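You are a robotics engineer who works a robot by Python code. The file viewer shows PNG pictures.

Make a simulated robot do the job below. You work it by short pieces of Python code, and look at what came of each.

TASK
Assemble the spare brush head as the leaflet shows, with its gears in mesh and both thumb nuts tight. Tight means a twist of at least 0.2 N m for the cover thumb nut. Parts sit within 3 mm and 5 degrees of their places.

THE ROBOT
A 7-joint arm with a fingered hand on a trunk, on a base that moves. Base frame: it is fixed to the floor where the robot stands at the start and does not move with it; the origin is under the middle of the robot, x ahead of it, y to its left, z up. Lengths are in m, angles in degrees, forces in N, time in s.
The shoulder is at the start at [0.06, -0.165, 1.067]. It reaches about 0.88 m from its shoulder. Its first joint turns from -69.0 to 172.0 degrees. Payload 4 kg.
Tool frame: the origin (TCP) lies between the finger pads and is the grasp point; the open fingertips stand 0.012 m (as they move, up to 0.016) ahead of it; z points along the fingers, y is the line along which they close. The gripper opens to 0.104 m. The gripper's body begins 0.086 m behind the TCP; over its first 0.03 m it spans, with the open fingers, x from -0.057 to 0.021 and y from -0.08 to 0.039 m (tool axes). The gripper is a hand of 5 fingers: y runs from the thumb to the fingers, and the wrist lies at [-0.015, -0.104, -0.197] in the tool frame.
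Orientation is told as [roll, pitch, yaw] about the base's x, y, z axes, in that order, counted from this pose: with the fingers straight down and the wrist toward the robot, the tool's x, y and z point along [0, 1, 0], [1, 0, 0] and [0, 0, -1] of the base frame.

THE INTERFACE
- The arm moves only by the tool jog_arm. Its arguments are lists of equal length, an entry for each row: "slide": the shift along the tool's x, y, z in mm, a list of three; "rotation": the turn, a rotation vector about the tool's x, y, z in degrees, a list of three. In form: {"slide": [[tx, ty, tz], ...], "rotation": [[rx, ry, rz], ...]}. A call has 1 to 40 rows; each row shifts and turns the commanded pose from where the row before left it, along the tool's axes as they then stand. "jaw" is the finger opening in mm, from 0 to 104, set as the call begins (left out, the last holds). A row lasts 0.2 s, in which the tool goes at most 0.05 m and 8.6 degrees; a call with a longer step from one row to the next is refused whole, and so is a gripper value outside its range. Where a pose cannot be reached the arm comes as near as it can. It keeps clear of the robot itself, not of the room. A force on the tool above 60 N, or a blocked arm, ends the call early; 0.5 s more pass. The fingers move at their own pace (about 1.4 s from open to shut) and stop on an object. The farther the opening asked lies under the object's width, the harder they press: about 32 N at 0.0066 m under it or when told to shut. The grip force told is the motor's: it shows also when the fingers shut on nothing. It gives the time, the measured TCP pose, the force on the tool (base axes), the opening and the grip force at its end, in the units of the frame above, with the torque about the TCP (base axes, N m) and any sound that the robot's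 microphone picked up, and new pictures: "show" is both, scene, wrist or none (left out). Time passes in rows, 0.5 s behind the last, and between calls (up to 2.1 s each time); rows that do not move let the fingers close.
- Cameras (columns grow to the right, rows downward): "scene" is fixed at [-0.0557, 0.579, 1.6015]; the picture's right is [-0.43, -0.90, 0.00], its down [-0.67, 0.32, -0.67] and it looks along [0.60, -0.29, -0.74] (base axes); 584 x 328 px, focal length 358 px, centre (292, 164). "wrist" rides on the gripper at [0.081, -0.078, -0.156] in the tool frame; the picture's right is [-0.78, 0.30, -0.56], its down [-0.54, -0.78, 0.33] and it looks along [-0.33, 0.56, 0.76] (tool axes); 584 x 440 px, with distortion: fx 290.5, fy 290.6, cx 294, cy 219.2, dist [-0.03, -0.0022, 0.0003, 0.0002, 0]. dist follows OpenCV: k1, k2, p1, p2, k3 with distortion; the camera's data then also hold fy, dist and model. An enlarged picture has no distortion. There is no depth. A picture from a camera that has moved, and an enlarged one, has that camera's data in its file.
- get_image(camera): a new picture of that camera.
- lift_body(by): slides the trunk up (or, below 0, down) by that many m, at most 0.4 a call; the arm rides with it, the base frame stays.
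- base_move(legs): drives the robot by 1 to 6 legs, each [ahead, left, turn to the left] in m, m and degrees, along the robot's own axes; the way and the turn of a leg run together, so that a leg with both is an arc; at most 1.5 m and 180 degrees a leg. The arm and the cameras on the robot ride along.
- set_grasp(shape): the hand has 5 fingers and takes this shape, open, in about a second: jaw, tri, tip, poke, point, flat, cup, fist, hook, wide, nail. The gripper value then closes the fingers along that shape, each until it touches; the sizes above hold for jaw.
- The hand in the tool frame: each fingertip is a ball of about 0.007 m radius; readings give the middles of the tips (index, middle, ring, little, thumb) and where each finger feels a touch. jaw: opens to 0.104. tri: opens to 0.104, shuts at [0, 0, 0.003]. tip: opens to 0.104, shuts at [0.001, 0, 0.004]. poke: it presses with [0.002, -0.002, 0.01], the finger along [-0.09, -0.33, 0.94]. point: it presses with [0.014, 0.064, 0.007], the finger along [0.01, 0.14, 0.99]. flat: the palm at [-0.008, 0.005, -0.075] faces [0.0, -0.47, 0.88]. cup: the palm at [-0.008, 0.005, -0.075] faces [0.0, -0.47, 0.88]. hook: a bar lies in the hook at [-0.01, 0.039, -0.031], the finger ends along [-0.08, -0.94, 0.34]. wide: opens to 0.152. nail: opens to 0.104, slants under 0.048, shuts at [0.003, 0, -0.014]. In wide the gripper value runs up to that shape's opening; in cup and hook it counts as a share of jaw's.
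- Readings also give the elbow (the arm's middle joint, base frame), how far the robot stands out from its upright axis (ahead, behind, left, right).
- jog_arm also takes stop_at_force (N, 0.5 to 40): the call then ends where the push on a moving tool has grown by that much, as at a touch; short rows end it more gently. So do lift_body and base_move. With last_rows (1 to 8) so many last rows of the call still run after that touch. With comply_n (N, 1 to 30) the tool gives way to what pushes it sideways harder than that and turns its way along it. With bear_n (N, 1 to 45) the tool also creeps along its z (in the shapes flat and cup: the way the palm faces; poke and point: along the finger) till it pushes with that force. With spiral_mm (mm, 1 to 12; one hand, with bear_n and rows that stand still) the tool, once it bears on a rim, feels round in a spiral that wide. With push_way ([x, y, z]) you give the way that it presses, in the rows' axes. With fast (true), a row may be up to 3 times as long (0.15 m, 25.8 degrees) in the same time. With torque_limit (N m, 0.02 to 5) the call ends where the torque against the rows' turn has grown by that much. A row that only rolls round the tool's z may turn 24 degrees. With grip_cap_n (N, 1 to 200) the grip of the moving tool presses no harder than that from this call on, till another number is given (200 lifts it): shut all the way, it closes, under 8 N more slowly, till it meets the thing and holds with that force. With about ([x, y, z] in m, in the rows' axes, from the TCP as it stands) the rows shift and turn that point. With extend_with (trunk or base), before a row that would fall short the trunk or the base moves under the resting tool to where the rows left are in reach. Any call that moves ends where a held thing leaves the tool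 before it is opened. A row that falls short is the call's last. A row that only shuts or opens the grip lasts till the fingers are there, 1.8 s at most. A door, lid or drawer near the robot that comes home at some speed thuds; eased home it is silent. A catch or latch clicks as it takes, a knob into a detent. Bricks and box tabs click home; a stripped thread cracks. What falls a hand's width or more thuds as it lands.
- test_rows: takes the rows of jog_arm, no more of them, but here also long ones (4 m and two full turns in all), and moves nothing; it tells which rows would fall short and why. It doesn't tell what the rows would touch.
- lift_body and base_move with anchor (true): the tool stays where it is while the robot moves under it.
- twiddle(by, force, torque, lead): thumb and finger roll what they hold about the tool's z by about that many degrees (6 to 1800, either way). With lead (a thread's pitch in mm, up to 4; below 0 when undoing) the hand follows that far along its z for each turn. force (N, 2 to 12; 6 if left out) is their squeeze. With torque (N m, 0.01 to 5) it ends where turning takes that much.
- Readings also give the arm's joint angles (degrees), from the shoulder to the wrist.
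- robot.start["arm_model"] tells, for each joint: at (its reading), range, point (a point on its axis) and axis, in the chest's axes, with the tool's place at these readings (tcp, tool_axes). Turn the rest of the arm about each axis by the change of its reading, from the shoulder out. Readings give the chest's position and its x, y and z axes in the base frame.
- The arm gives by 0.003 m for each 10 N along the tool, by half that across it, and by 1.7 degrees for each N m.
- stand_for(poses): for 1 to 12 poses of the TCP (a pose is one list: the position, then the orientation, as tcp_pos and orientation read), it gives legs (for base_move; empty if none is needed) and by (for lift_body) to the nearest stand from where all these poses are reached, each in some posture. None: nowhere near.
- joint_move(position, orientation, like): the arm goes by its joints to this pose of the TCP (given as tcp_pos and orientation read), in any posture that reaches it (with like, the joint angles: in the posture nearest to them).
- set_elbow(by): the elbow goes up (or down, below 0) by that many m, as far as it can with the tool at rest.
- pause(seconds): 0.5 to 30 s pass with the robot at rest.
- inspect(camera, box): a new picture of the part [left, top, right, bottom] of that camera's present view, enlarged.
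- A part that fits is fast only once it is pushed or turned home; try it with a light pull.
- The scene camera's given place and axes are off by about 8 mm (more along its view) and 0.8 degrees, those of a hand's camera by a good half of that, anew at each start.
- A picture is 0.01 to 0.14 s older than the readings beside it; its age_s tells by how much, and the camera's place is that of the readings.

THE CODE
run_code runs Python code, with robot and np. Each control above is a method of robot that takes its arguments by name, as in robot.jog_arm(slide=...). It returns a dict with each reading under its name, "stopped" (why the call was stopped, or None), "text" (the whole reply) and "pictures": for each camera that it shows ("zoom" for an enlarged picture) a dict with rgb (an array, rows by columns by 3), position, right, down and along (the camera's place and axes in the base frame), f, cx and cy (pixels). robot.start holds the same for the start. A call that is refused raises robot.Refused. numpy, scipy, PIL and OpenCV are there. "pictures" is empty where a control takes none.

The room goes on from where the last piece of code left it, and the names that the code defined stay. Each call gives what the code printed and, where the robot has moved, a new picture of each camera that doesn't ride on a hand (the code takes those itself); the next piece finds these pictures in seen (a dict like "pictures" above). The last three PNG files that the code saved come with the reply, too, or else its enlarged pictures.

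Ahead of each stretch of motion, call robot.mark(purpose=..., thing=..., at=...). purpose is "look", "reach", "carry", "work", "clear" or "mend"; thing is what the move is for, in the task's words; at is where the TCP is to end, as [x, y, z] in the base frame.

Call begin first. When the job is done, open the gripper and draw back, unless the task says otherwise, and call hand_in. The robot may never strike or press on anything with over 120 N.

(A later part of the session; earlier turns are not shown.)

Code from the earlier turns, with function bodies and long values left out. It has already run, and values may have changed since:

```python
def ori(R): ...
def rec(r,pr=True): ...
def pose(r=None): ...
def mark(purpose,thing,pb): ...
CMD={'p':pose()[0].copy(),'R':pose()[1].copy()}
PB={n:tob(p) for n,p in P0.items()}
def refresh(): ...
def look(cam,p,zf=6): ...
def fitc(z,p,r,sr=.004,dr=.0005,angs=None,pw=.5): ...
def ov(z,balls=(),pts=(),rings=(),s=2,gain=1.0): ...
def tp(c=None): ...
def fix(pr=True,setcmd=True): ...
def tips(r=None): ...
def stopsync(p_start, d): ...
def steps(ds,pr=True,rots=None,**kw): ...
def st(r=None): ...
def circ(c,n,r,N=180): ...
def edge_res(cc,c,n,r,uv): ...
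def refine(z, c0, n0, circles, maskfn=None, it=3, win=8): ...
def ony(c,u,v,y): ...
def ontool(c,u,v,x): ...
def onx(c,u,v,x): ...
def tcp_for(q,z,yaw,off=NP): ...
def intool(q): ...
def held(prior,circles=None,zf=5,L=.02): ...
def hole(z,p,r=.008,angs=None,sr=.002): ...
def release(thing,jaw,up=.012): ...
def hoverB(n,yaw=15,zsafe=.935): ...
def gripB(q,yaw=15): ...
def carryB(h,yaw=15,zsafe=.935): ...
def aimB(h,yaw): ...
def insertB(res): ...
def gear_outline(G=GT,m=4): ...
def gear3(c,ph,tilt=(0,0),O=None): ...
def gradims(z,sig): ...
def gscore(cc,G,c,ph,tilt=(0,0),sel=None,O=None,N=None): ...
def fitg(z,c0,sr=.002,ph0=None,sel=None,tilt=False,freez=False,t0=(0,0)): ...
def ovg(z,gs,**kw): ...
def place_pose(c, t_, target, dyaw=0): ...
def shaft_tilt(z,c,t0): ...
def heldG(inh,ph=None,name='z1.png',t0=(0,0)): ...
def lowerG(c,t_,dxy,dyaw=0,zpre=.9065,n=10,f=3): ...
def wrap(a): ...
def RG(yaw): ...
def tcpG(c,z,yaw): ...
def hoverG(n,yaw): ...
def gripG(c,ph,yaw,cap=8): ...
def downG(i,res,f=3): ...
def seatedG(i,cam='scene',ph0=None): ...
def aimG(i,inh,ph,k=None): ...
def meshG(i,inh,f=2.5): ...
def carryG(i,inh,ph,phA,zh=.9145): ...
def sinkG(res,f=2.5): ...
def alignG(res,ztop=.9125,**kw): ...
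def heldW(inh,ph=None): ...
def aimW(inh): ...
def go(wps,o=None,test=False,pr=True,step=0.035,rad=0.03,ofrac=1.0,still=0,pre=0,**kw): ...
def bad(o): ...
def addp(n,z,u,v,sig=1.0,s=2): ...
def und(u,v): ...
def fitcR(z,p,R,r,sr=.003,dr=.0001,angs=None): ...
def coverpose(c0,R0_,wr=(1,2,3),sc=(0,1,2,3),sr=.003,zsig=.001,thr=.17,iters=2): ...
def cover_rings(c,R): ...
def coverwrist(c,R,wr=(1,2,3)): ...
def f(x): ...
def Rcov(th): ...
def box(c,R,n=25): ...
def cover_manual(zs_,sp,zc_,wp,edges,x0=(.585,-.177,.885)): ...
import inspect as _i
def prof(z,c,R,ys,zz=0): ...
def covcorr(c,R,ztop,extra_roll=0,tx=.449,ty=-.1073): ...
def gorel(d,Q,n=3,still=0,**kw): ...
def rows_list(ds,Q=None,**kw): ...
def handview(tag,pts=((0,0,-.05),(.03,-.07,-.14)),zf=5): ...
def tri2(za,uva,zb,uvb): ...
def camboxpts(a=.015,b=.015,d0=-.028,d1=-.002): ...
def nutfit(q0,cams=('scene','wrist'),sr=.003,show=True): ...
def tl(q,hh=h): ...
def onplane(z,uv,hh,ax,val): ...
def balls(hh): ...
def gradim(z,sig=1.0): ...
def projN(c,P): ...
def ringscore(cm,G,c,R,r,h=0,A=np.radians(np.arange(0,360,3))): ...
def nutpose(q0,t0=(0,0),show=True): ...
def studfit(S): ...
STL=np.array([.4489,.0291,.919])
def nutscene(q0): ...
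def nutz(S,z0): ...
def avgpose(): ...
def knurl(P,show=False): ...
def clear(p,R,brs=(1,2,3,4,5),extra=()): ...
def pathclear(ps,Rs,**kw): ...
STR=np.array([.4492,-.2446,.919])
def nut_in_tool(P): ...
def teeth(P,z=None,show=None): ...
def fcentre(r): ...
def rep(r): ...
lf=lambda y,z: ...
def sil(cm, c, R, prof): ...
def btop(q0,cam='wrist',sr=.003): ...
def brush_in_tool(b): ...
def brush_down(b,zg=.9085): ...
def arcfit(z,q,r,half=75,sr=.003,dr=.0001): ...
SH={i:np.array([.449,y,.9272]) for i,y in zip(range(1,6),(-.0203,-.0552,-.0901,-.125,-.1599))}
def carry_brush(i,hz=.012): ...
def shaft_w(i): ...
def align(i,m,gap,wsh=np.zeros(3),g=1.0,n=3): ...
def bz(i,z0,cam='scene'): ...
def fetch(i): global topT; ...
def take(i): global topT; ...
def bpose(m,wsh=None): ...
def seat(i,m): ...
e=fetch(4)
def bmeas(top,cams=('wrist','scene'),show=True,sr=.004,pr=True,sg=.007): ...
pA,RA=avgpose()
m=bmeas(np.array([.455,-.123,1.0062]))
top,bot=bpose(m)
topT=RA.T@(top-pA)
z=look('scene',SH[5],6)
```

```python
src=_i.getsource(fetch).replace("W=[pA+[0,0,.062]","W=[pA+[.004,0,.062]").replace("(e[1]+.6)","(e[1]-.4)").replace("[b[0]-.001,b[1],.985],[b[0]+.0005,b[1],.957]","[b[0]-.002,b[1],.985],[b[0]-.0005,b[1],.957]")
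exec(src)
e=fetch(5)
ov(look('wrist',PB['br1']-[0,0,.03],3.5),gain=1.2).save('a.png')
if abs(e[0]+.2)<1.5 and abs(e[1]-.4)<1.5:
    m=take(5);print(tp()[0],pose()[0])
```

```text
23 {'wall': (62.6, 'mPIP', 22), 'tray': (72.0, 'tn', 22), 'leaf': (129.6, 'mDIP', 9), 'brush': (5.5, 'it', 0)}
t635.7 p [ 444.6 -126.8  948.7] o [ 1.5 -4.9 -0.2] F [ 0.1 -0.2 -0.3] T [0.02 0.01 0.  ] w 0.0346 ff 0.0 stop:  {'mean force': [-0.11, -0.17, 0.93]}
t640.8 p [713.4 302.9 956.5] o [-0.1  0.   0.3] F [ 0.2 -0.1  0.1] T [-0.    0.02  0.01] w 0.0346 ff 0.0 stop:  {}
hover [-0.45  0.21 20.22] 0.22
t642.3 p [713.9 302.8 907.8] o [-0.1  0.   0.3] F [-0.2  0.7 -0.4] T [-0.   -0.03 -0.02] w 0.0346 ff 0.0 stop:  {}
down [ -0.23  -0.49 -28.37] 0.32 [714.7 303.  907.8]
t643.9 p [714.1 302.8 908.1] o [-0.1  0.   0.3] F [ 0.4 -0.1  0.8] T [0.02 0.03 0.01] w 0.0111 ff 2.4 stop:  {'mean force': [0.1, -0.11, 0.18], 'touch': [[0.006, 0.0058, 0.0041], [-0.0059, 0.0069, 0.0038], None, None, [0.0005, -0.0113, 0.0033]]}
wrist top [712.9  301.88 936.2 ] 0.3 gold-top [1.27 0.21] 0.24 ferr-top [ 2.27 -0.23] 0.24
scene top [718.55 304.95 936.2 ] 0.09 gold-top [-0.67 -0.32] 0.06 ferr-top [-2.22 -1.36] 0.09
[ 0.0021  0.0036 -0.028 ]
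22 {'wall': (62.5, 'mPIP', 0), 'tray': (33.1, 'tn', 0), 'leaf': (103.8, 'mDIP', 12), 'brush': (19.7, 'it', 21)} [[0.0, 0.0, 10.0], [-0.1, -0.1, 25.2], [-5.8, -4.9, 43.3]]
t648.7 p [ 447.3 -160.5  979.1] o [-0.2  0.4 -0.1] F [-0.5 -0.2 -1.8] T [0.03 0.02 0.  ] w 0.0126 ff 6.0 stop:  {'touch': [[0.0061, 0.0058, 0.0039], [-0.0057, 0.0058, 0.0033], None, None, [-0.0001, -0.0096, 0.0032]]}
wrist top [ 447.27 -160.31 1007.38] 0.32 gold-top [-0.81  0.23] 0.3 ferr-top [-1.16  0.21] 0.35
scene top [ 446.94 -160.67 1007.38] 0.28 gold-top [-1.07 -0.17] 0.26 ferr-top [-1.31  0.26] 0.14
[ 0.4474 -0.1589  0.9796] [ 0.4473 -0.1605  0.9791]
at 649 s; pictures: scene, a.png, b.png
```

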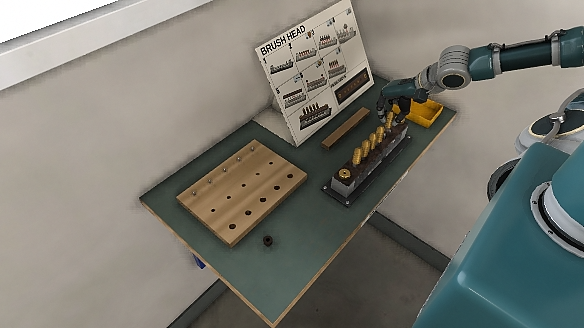

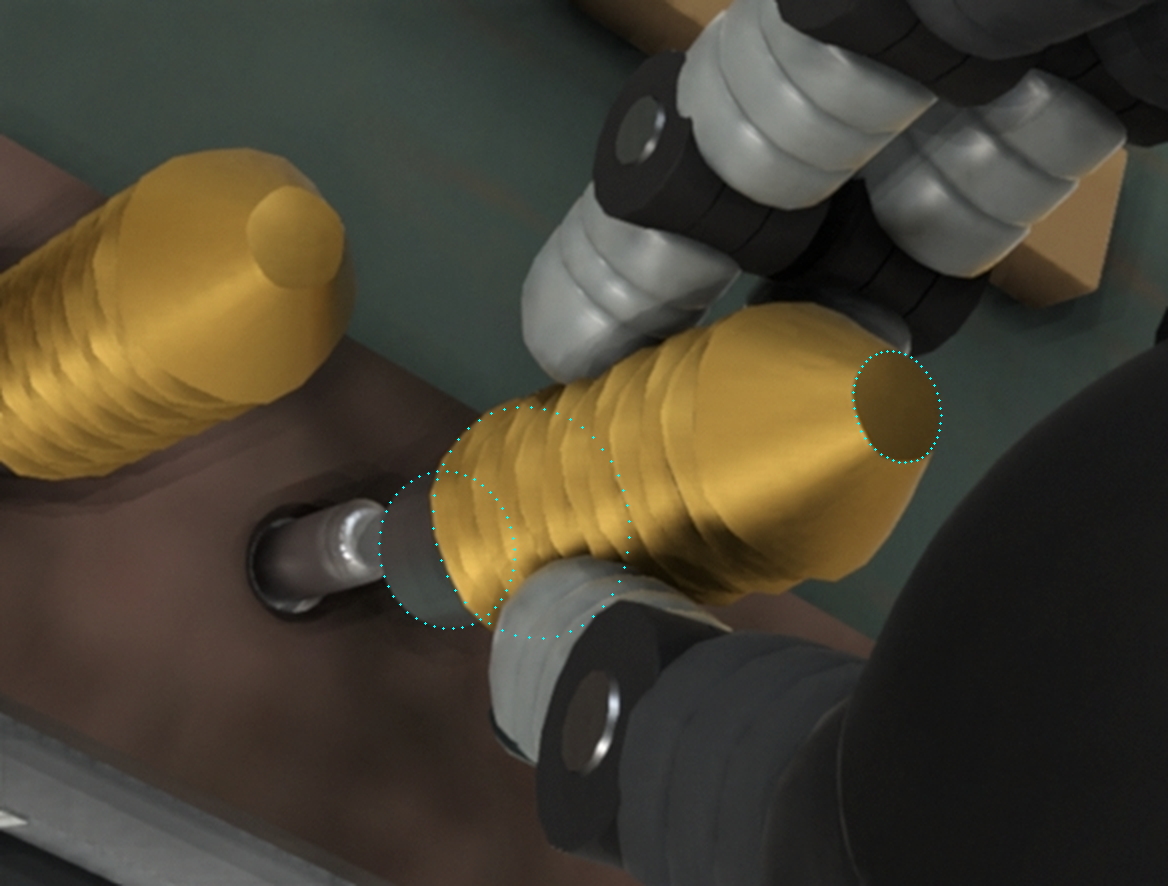

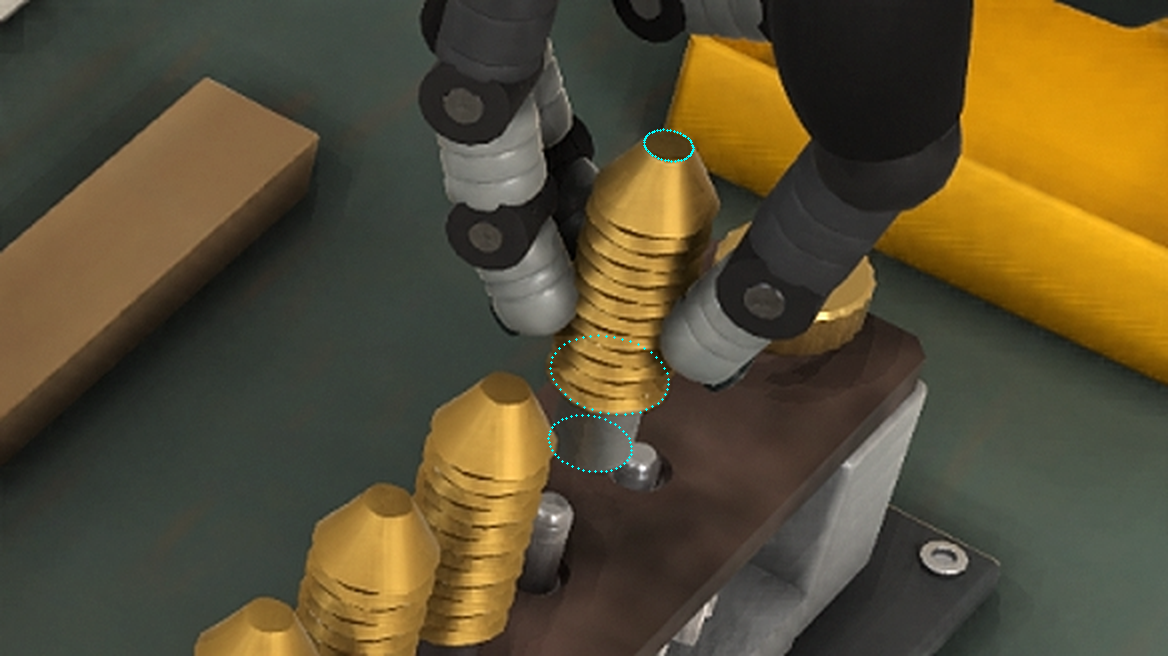

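```python
pA,RA=avgpose();top,bot=bpose(m);topT=RA.T@(top-pA);print(topT)
r=seat(5,m)
```

```text
[-0.0012 -0.0004 -0.028 ]
bottom off [-3.05 -0.99 15.38] tilt [-0.2 -1.   0. ] move [  2.38   1.11 -12.36]
t649.7 p [ 450.2 -160.2  966.4] o [ 0.1 -0.8 -0. ] F [-0.1  0.2  0. ] T [-0.02 -0.    0.02] w 0.0126 ff 6.4 stop:  {'touch': [[0.0064, 0.0071, 0.004], [-0.0059, 0.0064, 0.003], None, None, [0.0007, -0.0094, 0.0031]]}
wrist top [ 449.78 -159.54  994.17] 0.31 gold-top [0.18 0.28] 0.3 ferr-top [0.31 0.25] 0.3
scene top [ 449.8  -159.86  994.17] 0.27 gold-top [-0.34 -0.35] 0.19 ferr-top [-0.15  0.21] 0.19
off [ 1.06 -0.21  2.17]
t652.5 p [ 450.  -159.1  950. ] o [ 0.1 -0.8 -0. ] F [ 0.1 -0.   2.7] T [ 0.01  0.03 -0.02] w 0.0107 ff 8.2 stop: stopped in row 12: the force on the tool changed by as much as was asked; the commanded po {'touch': [[0.0057, 0.0062, 0.0037], [-0.0061, 0.0061, 0.003], None, None, [0.0, -0.0099, 0.0033]], 'heard': 'snap'}
HEARD snap
wrist top [ 449.5  -161.01  978.36] 0.3 gold-top [0.12 0.17] 0.31 ferr-top [0.06 0.11] 0.32
scene top [ 448.6  -158.59  978.36] 0.3 gold-top [-0.39 -0.84] 0.25 ferr-top [-0.15 -0.25] 0.15
brush 5 top on axis [ 449.05 -159.54  977.52] 0.31 bottom [ 448.93 -159.59  911.96] 0.15
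at 653 s; pictures: scene, a.png, b.png
```

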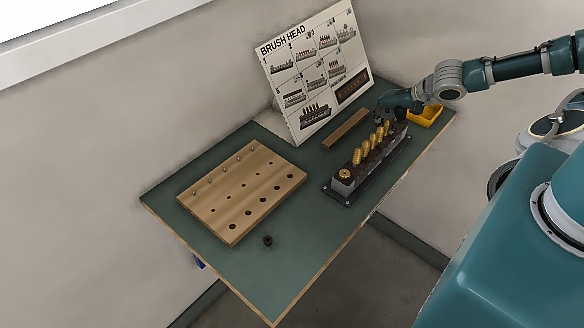

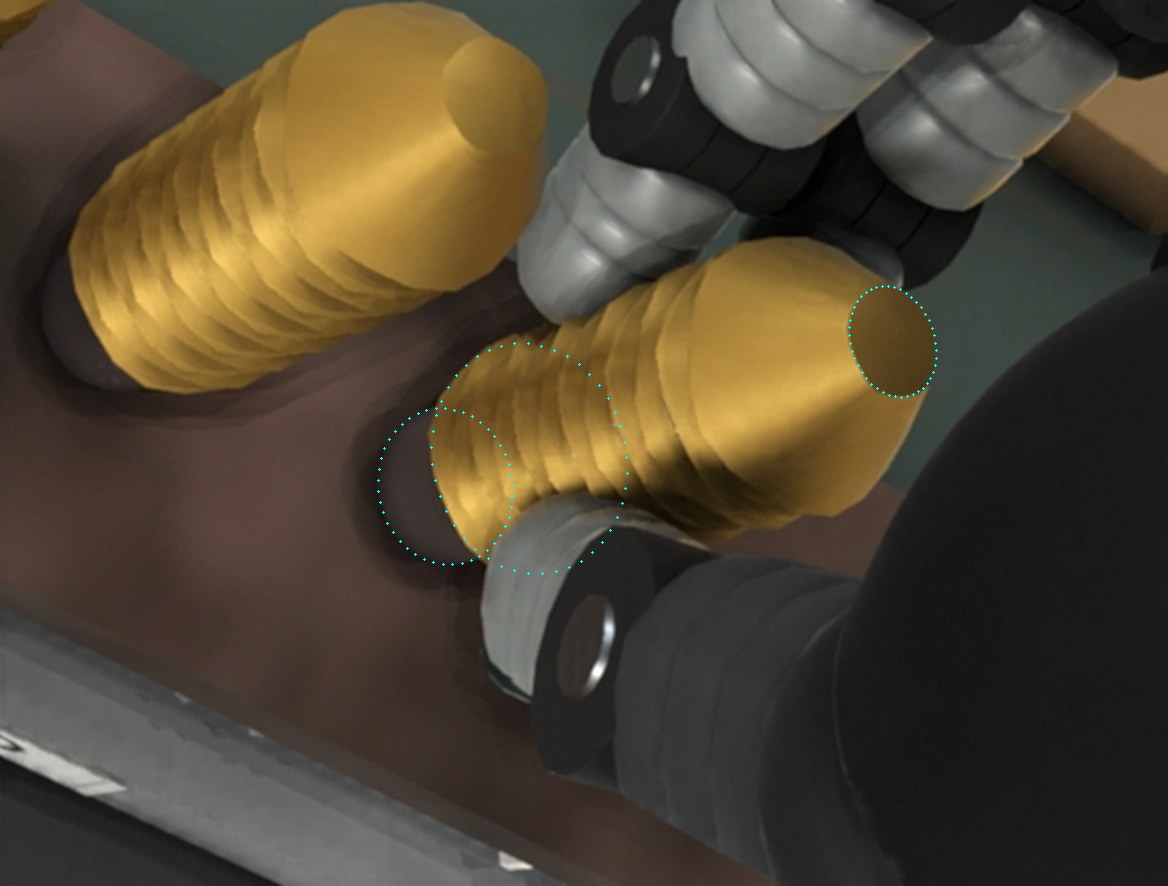

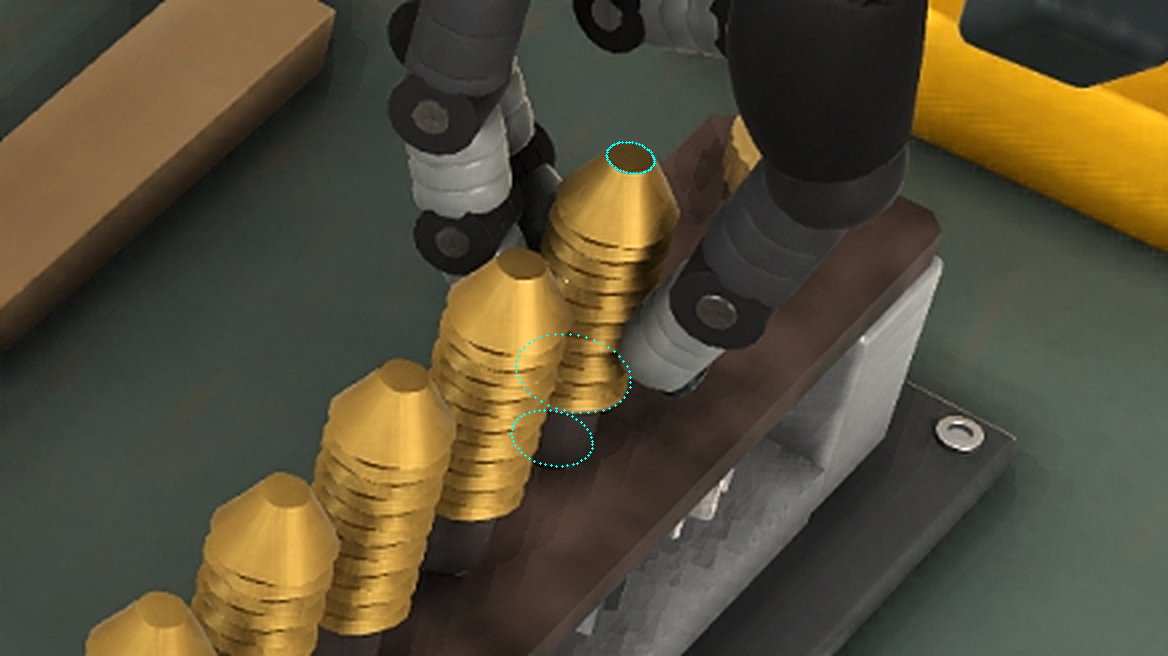

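```python
pEnd=np.array([.40,-.21,1.075])
mark('clear','brush',pEnd)
r=rec(robot.jog_arm(slide=[[0,0,0]],rotation=[[0,0,0]],jaw=36),True)
CMD['p'],CMD['R']=avgpose()
pA=CMD['p'].copy();print(np.round(pA*1000,1),np.round(ori(CMD['R']),2))
print(r['text'])
print(go([pA+[0,0,.08],pEnd],None,test=True,rad=.015))
```

```text
t654.2 p [ 449.7 -159.2  947.8] o [ 0.1 -0.8 -0. ] F [ 0.5 -0.4  0.2] T [ 0.02 -0.05  0.  ] w 0.0358 ff 0.1 stop:  {'mean force': [0.01, -0.32, 1.16]}
[ 449.8 -158.8  948.5] [ 0.04 -0.82 -0.16]
clock: 654.2
tcp_pos: [0.4761, 0.0308, 0.9478]
orientation: [0.1, -0.8, 23.2]
wrist_force: [0.6, -0.2, 0.2]
mean force: [0.14, -0.29, 1.16]
torque: [0.04, -0.04, 0.0]
gripper_width: 0.0358
finger_force: 0.1
shape: tri
fingertips: [[0.0094, 0.0257, 0.0039], [-0.0085, 0.0251, 0.0028], [-0.0253, -0.0066, -0.0562], [-0.0369, -0.008, -0.0634], [-0.0004, -0.0267, 0.0026]]
joint angles: [48.8, 100.9, -82.3, 113.4, 56.6, -22.3, 37.2]
elbow: [0.1626, -0.1728, 1.3186]
joints allow a turn about the tool's z of: [150.0, 0.0]
trunk travel left (down, up): [-0.786, 0.124]
robot x, y, heading: [-0.0641, 0.2759, 23.9]
stands out: [0.461, 0.24, 0.24, 0.567]
chest position: [-0.0632, 0.2724, 1.2906]
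chest axes: [[0.9158, 0.4016, -0.0008], [-0.4016, 0.9158, 0.0041], [0.0024, -0.0034, 1.0]]
every row is in reach
fingertips at the last pose, as now bent (base frame): [[0.469, -0.017, 1.072], [0.476, -0.034, 1.073], [0.452, -0.061, 1.131], [0.456, -0.073, 1.138], [0.425, -0.046, 1.072]]
at 654 s; pictures: scene
```

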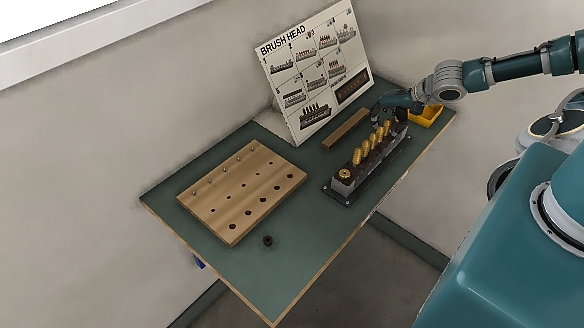

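```python
r=go([pA+[0,0,.08],pEnd],None,rad=.015)
print(r['stopped'], r.get('text')[:400])
refresh()
for j in range(1,6):
    try: bz(j,.977)
    except Exception as e: print(j,e)
nutz(STL,.9259);nutz(STR,.9258)
from PIL import Image
z=look('scene',np.array([.449,-.108,.93]),3.2)
Image.fromarray(z['rgb']).resize((1168,656),Image.LANCZOS).save('a.png')
```

```text
t656.5 p [ 398.4 -209.7 1075.4] o [ 0.1 -0.8 -0. ] F [-0.3 -0.6  1.7] T [-0.02  0.02 -0.02] w 0.0358 ff 0.0 stop:  {}
None clock: 656.5
tcp_pos: [0.4488, -0.0358, 1.0754]
orientation: [0.1, -0.8, 23.2]
wrist_force: [0.0, -0.7, 1.7]
torque: [-0.03, 0.01, -0.02]
gripper_width: 0.0358
finger_force: 0.0
shape: tri
fingertips: [[0.0094, 0.0257, 0.0039], [-0.0085, 0.0251, 0.0028], [-0.0252, -0.0073, -0.0547], [-0.0363, -0.0085, -0.0619], [-0.0004, -0.0267, 0.0026]]
joint angles: [54.0, 119.4, -73.2, 116.4, 100.5, -31.2, -2.
brush 1 top on axis [448.31 -20.04 977.54] 0.21 bottom [448.18 -20.11 912.63] 0.14
brush 2 top on axis [448.48 -54.61 977.68] 0.19 bottom [448.55 -54.58 912.26] 0.15
brush 3 top on axis [448.37 -88.92 978.16] 0.22 bottom [446.28 -89.79 915.25] 0.07
brush 4 top on axis [ 448.59 -124.72  977.83] 0.21 bottom [ 448.65 -124.7   911.87] 0.12
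brush 5 top on axis [ 449.   -159.56  977.63] 0.22 bottom [ 448.87 -159.61  912.68] 0.15
nut top on stud axis [448.96  29.13 926.04] 0.33
nut top on stud axis [ 449.27 -244.58  925.77] 0.24
at 657 s; pictures: scene, a.png
```

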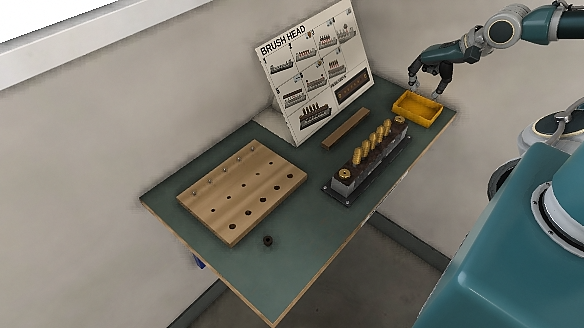

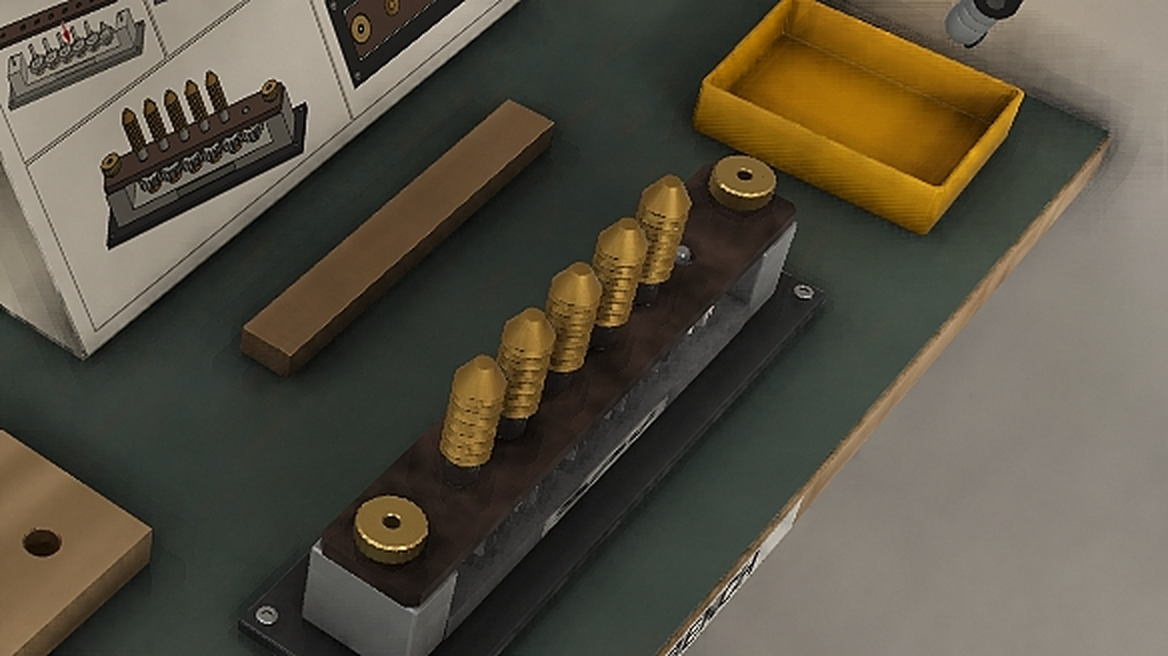

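```python
ims=[]
for i,b in enumerate(([250,0,380,73],[260,72,390,145],[160,130,320,260])):
    z=robot.inspect(camera='scene',box=b)['pictures']['zoom']
    im=Image.fromarray(z['rgb']);im=im.resize((im.width*2,im.height*2),Image.LANCZOS);im.save(f'f{i}.png')
```

```text
at 657 s; pictures: f0.png, f1.png, f2.png
```

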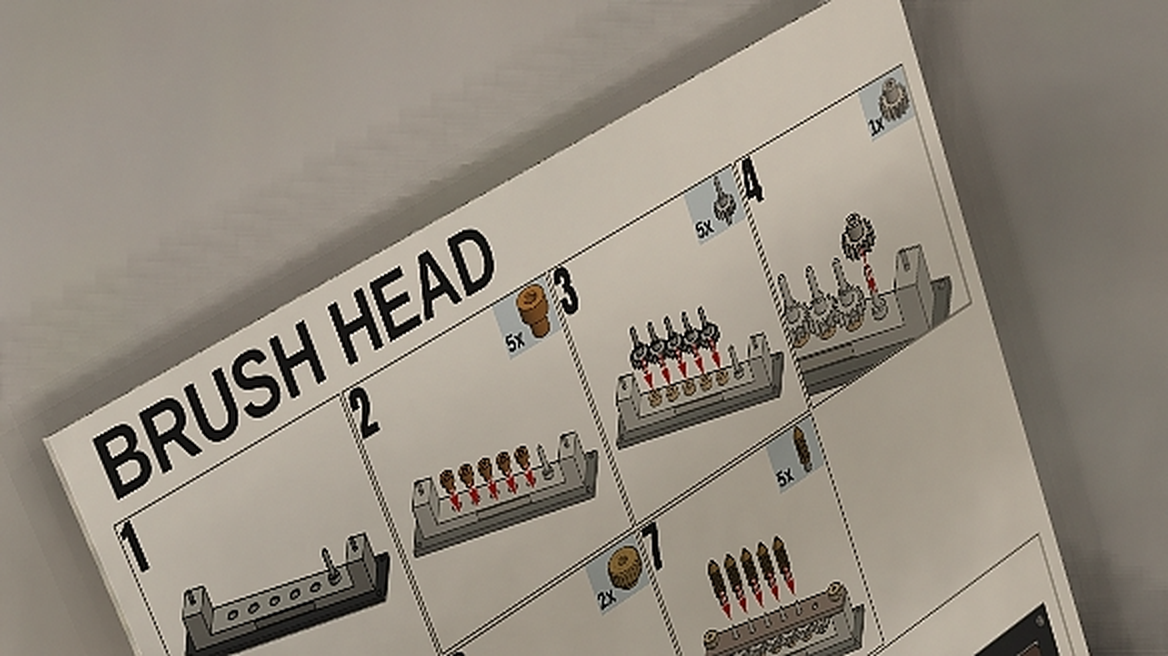

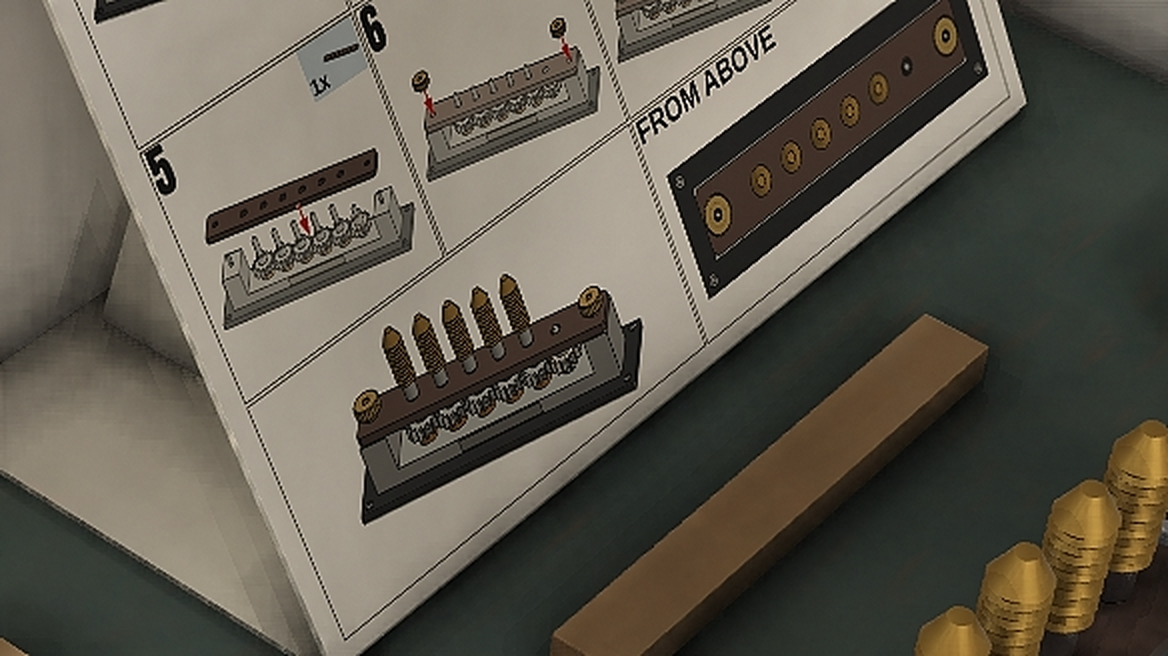

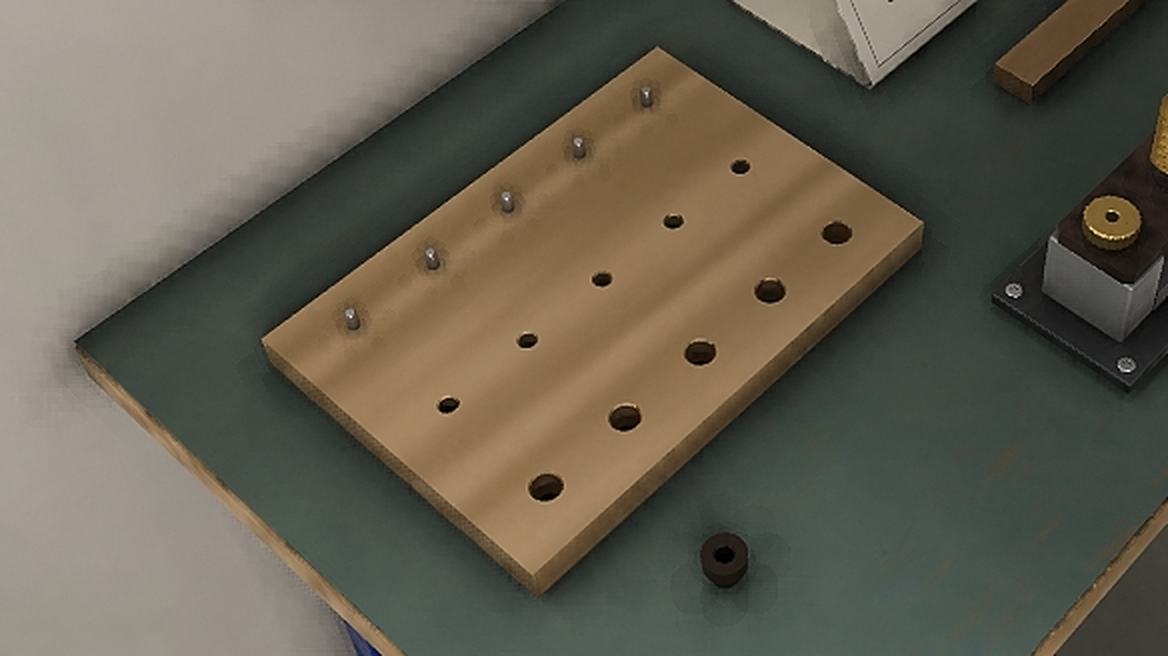

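Request:
hand_in()

```text
Handed in.
```

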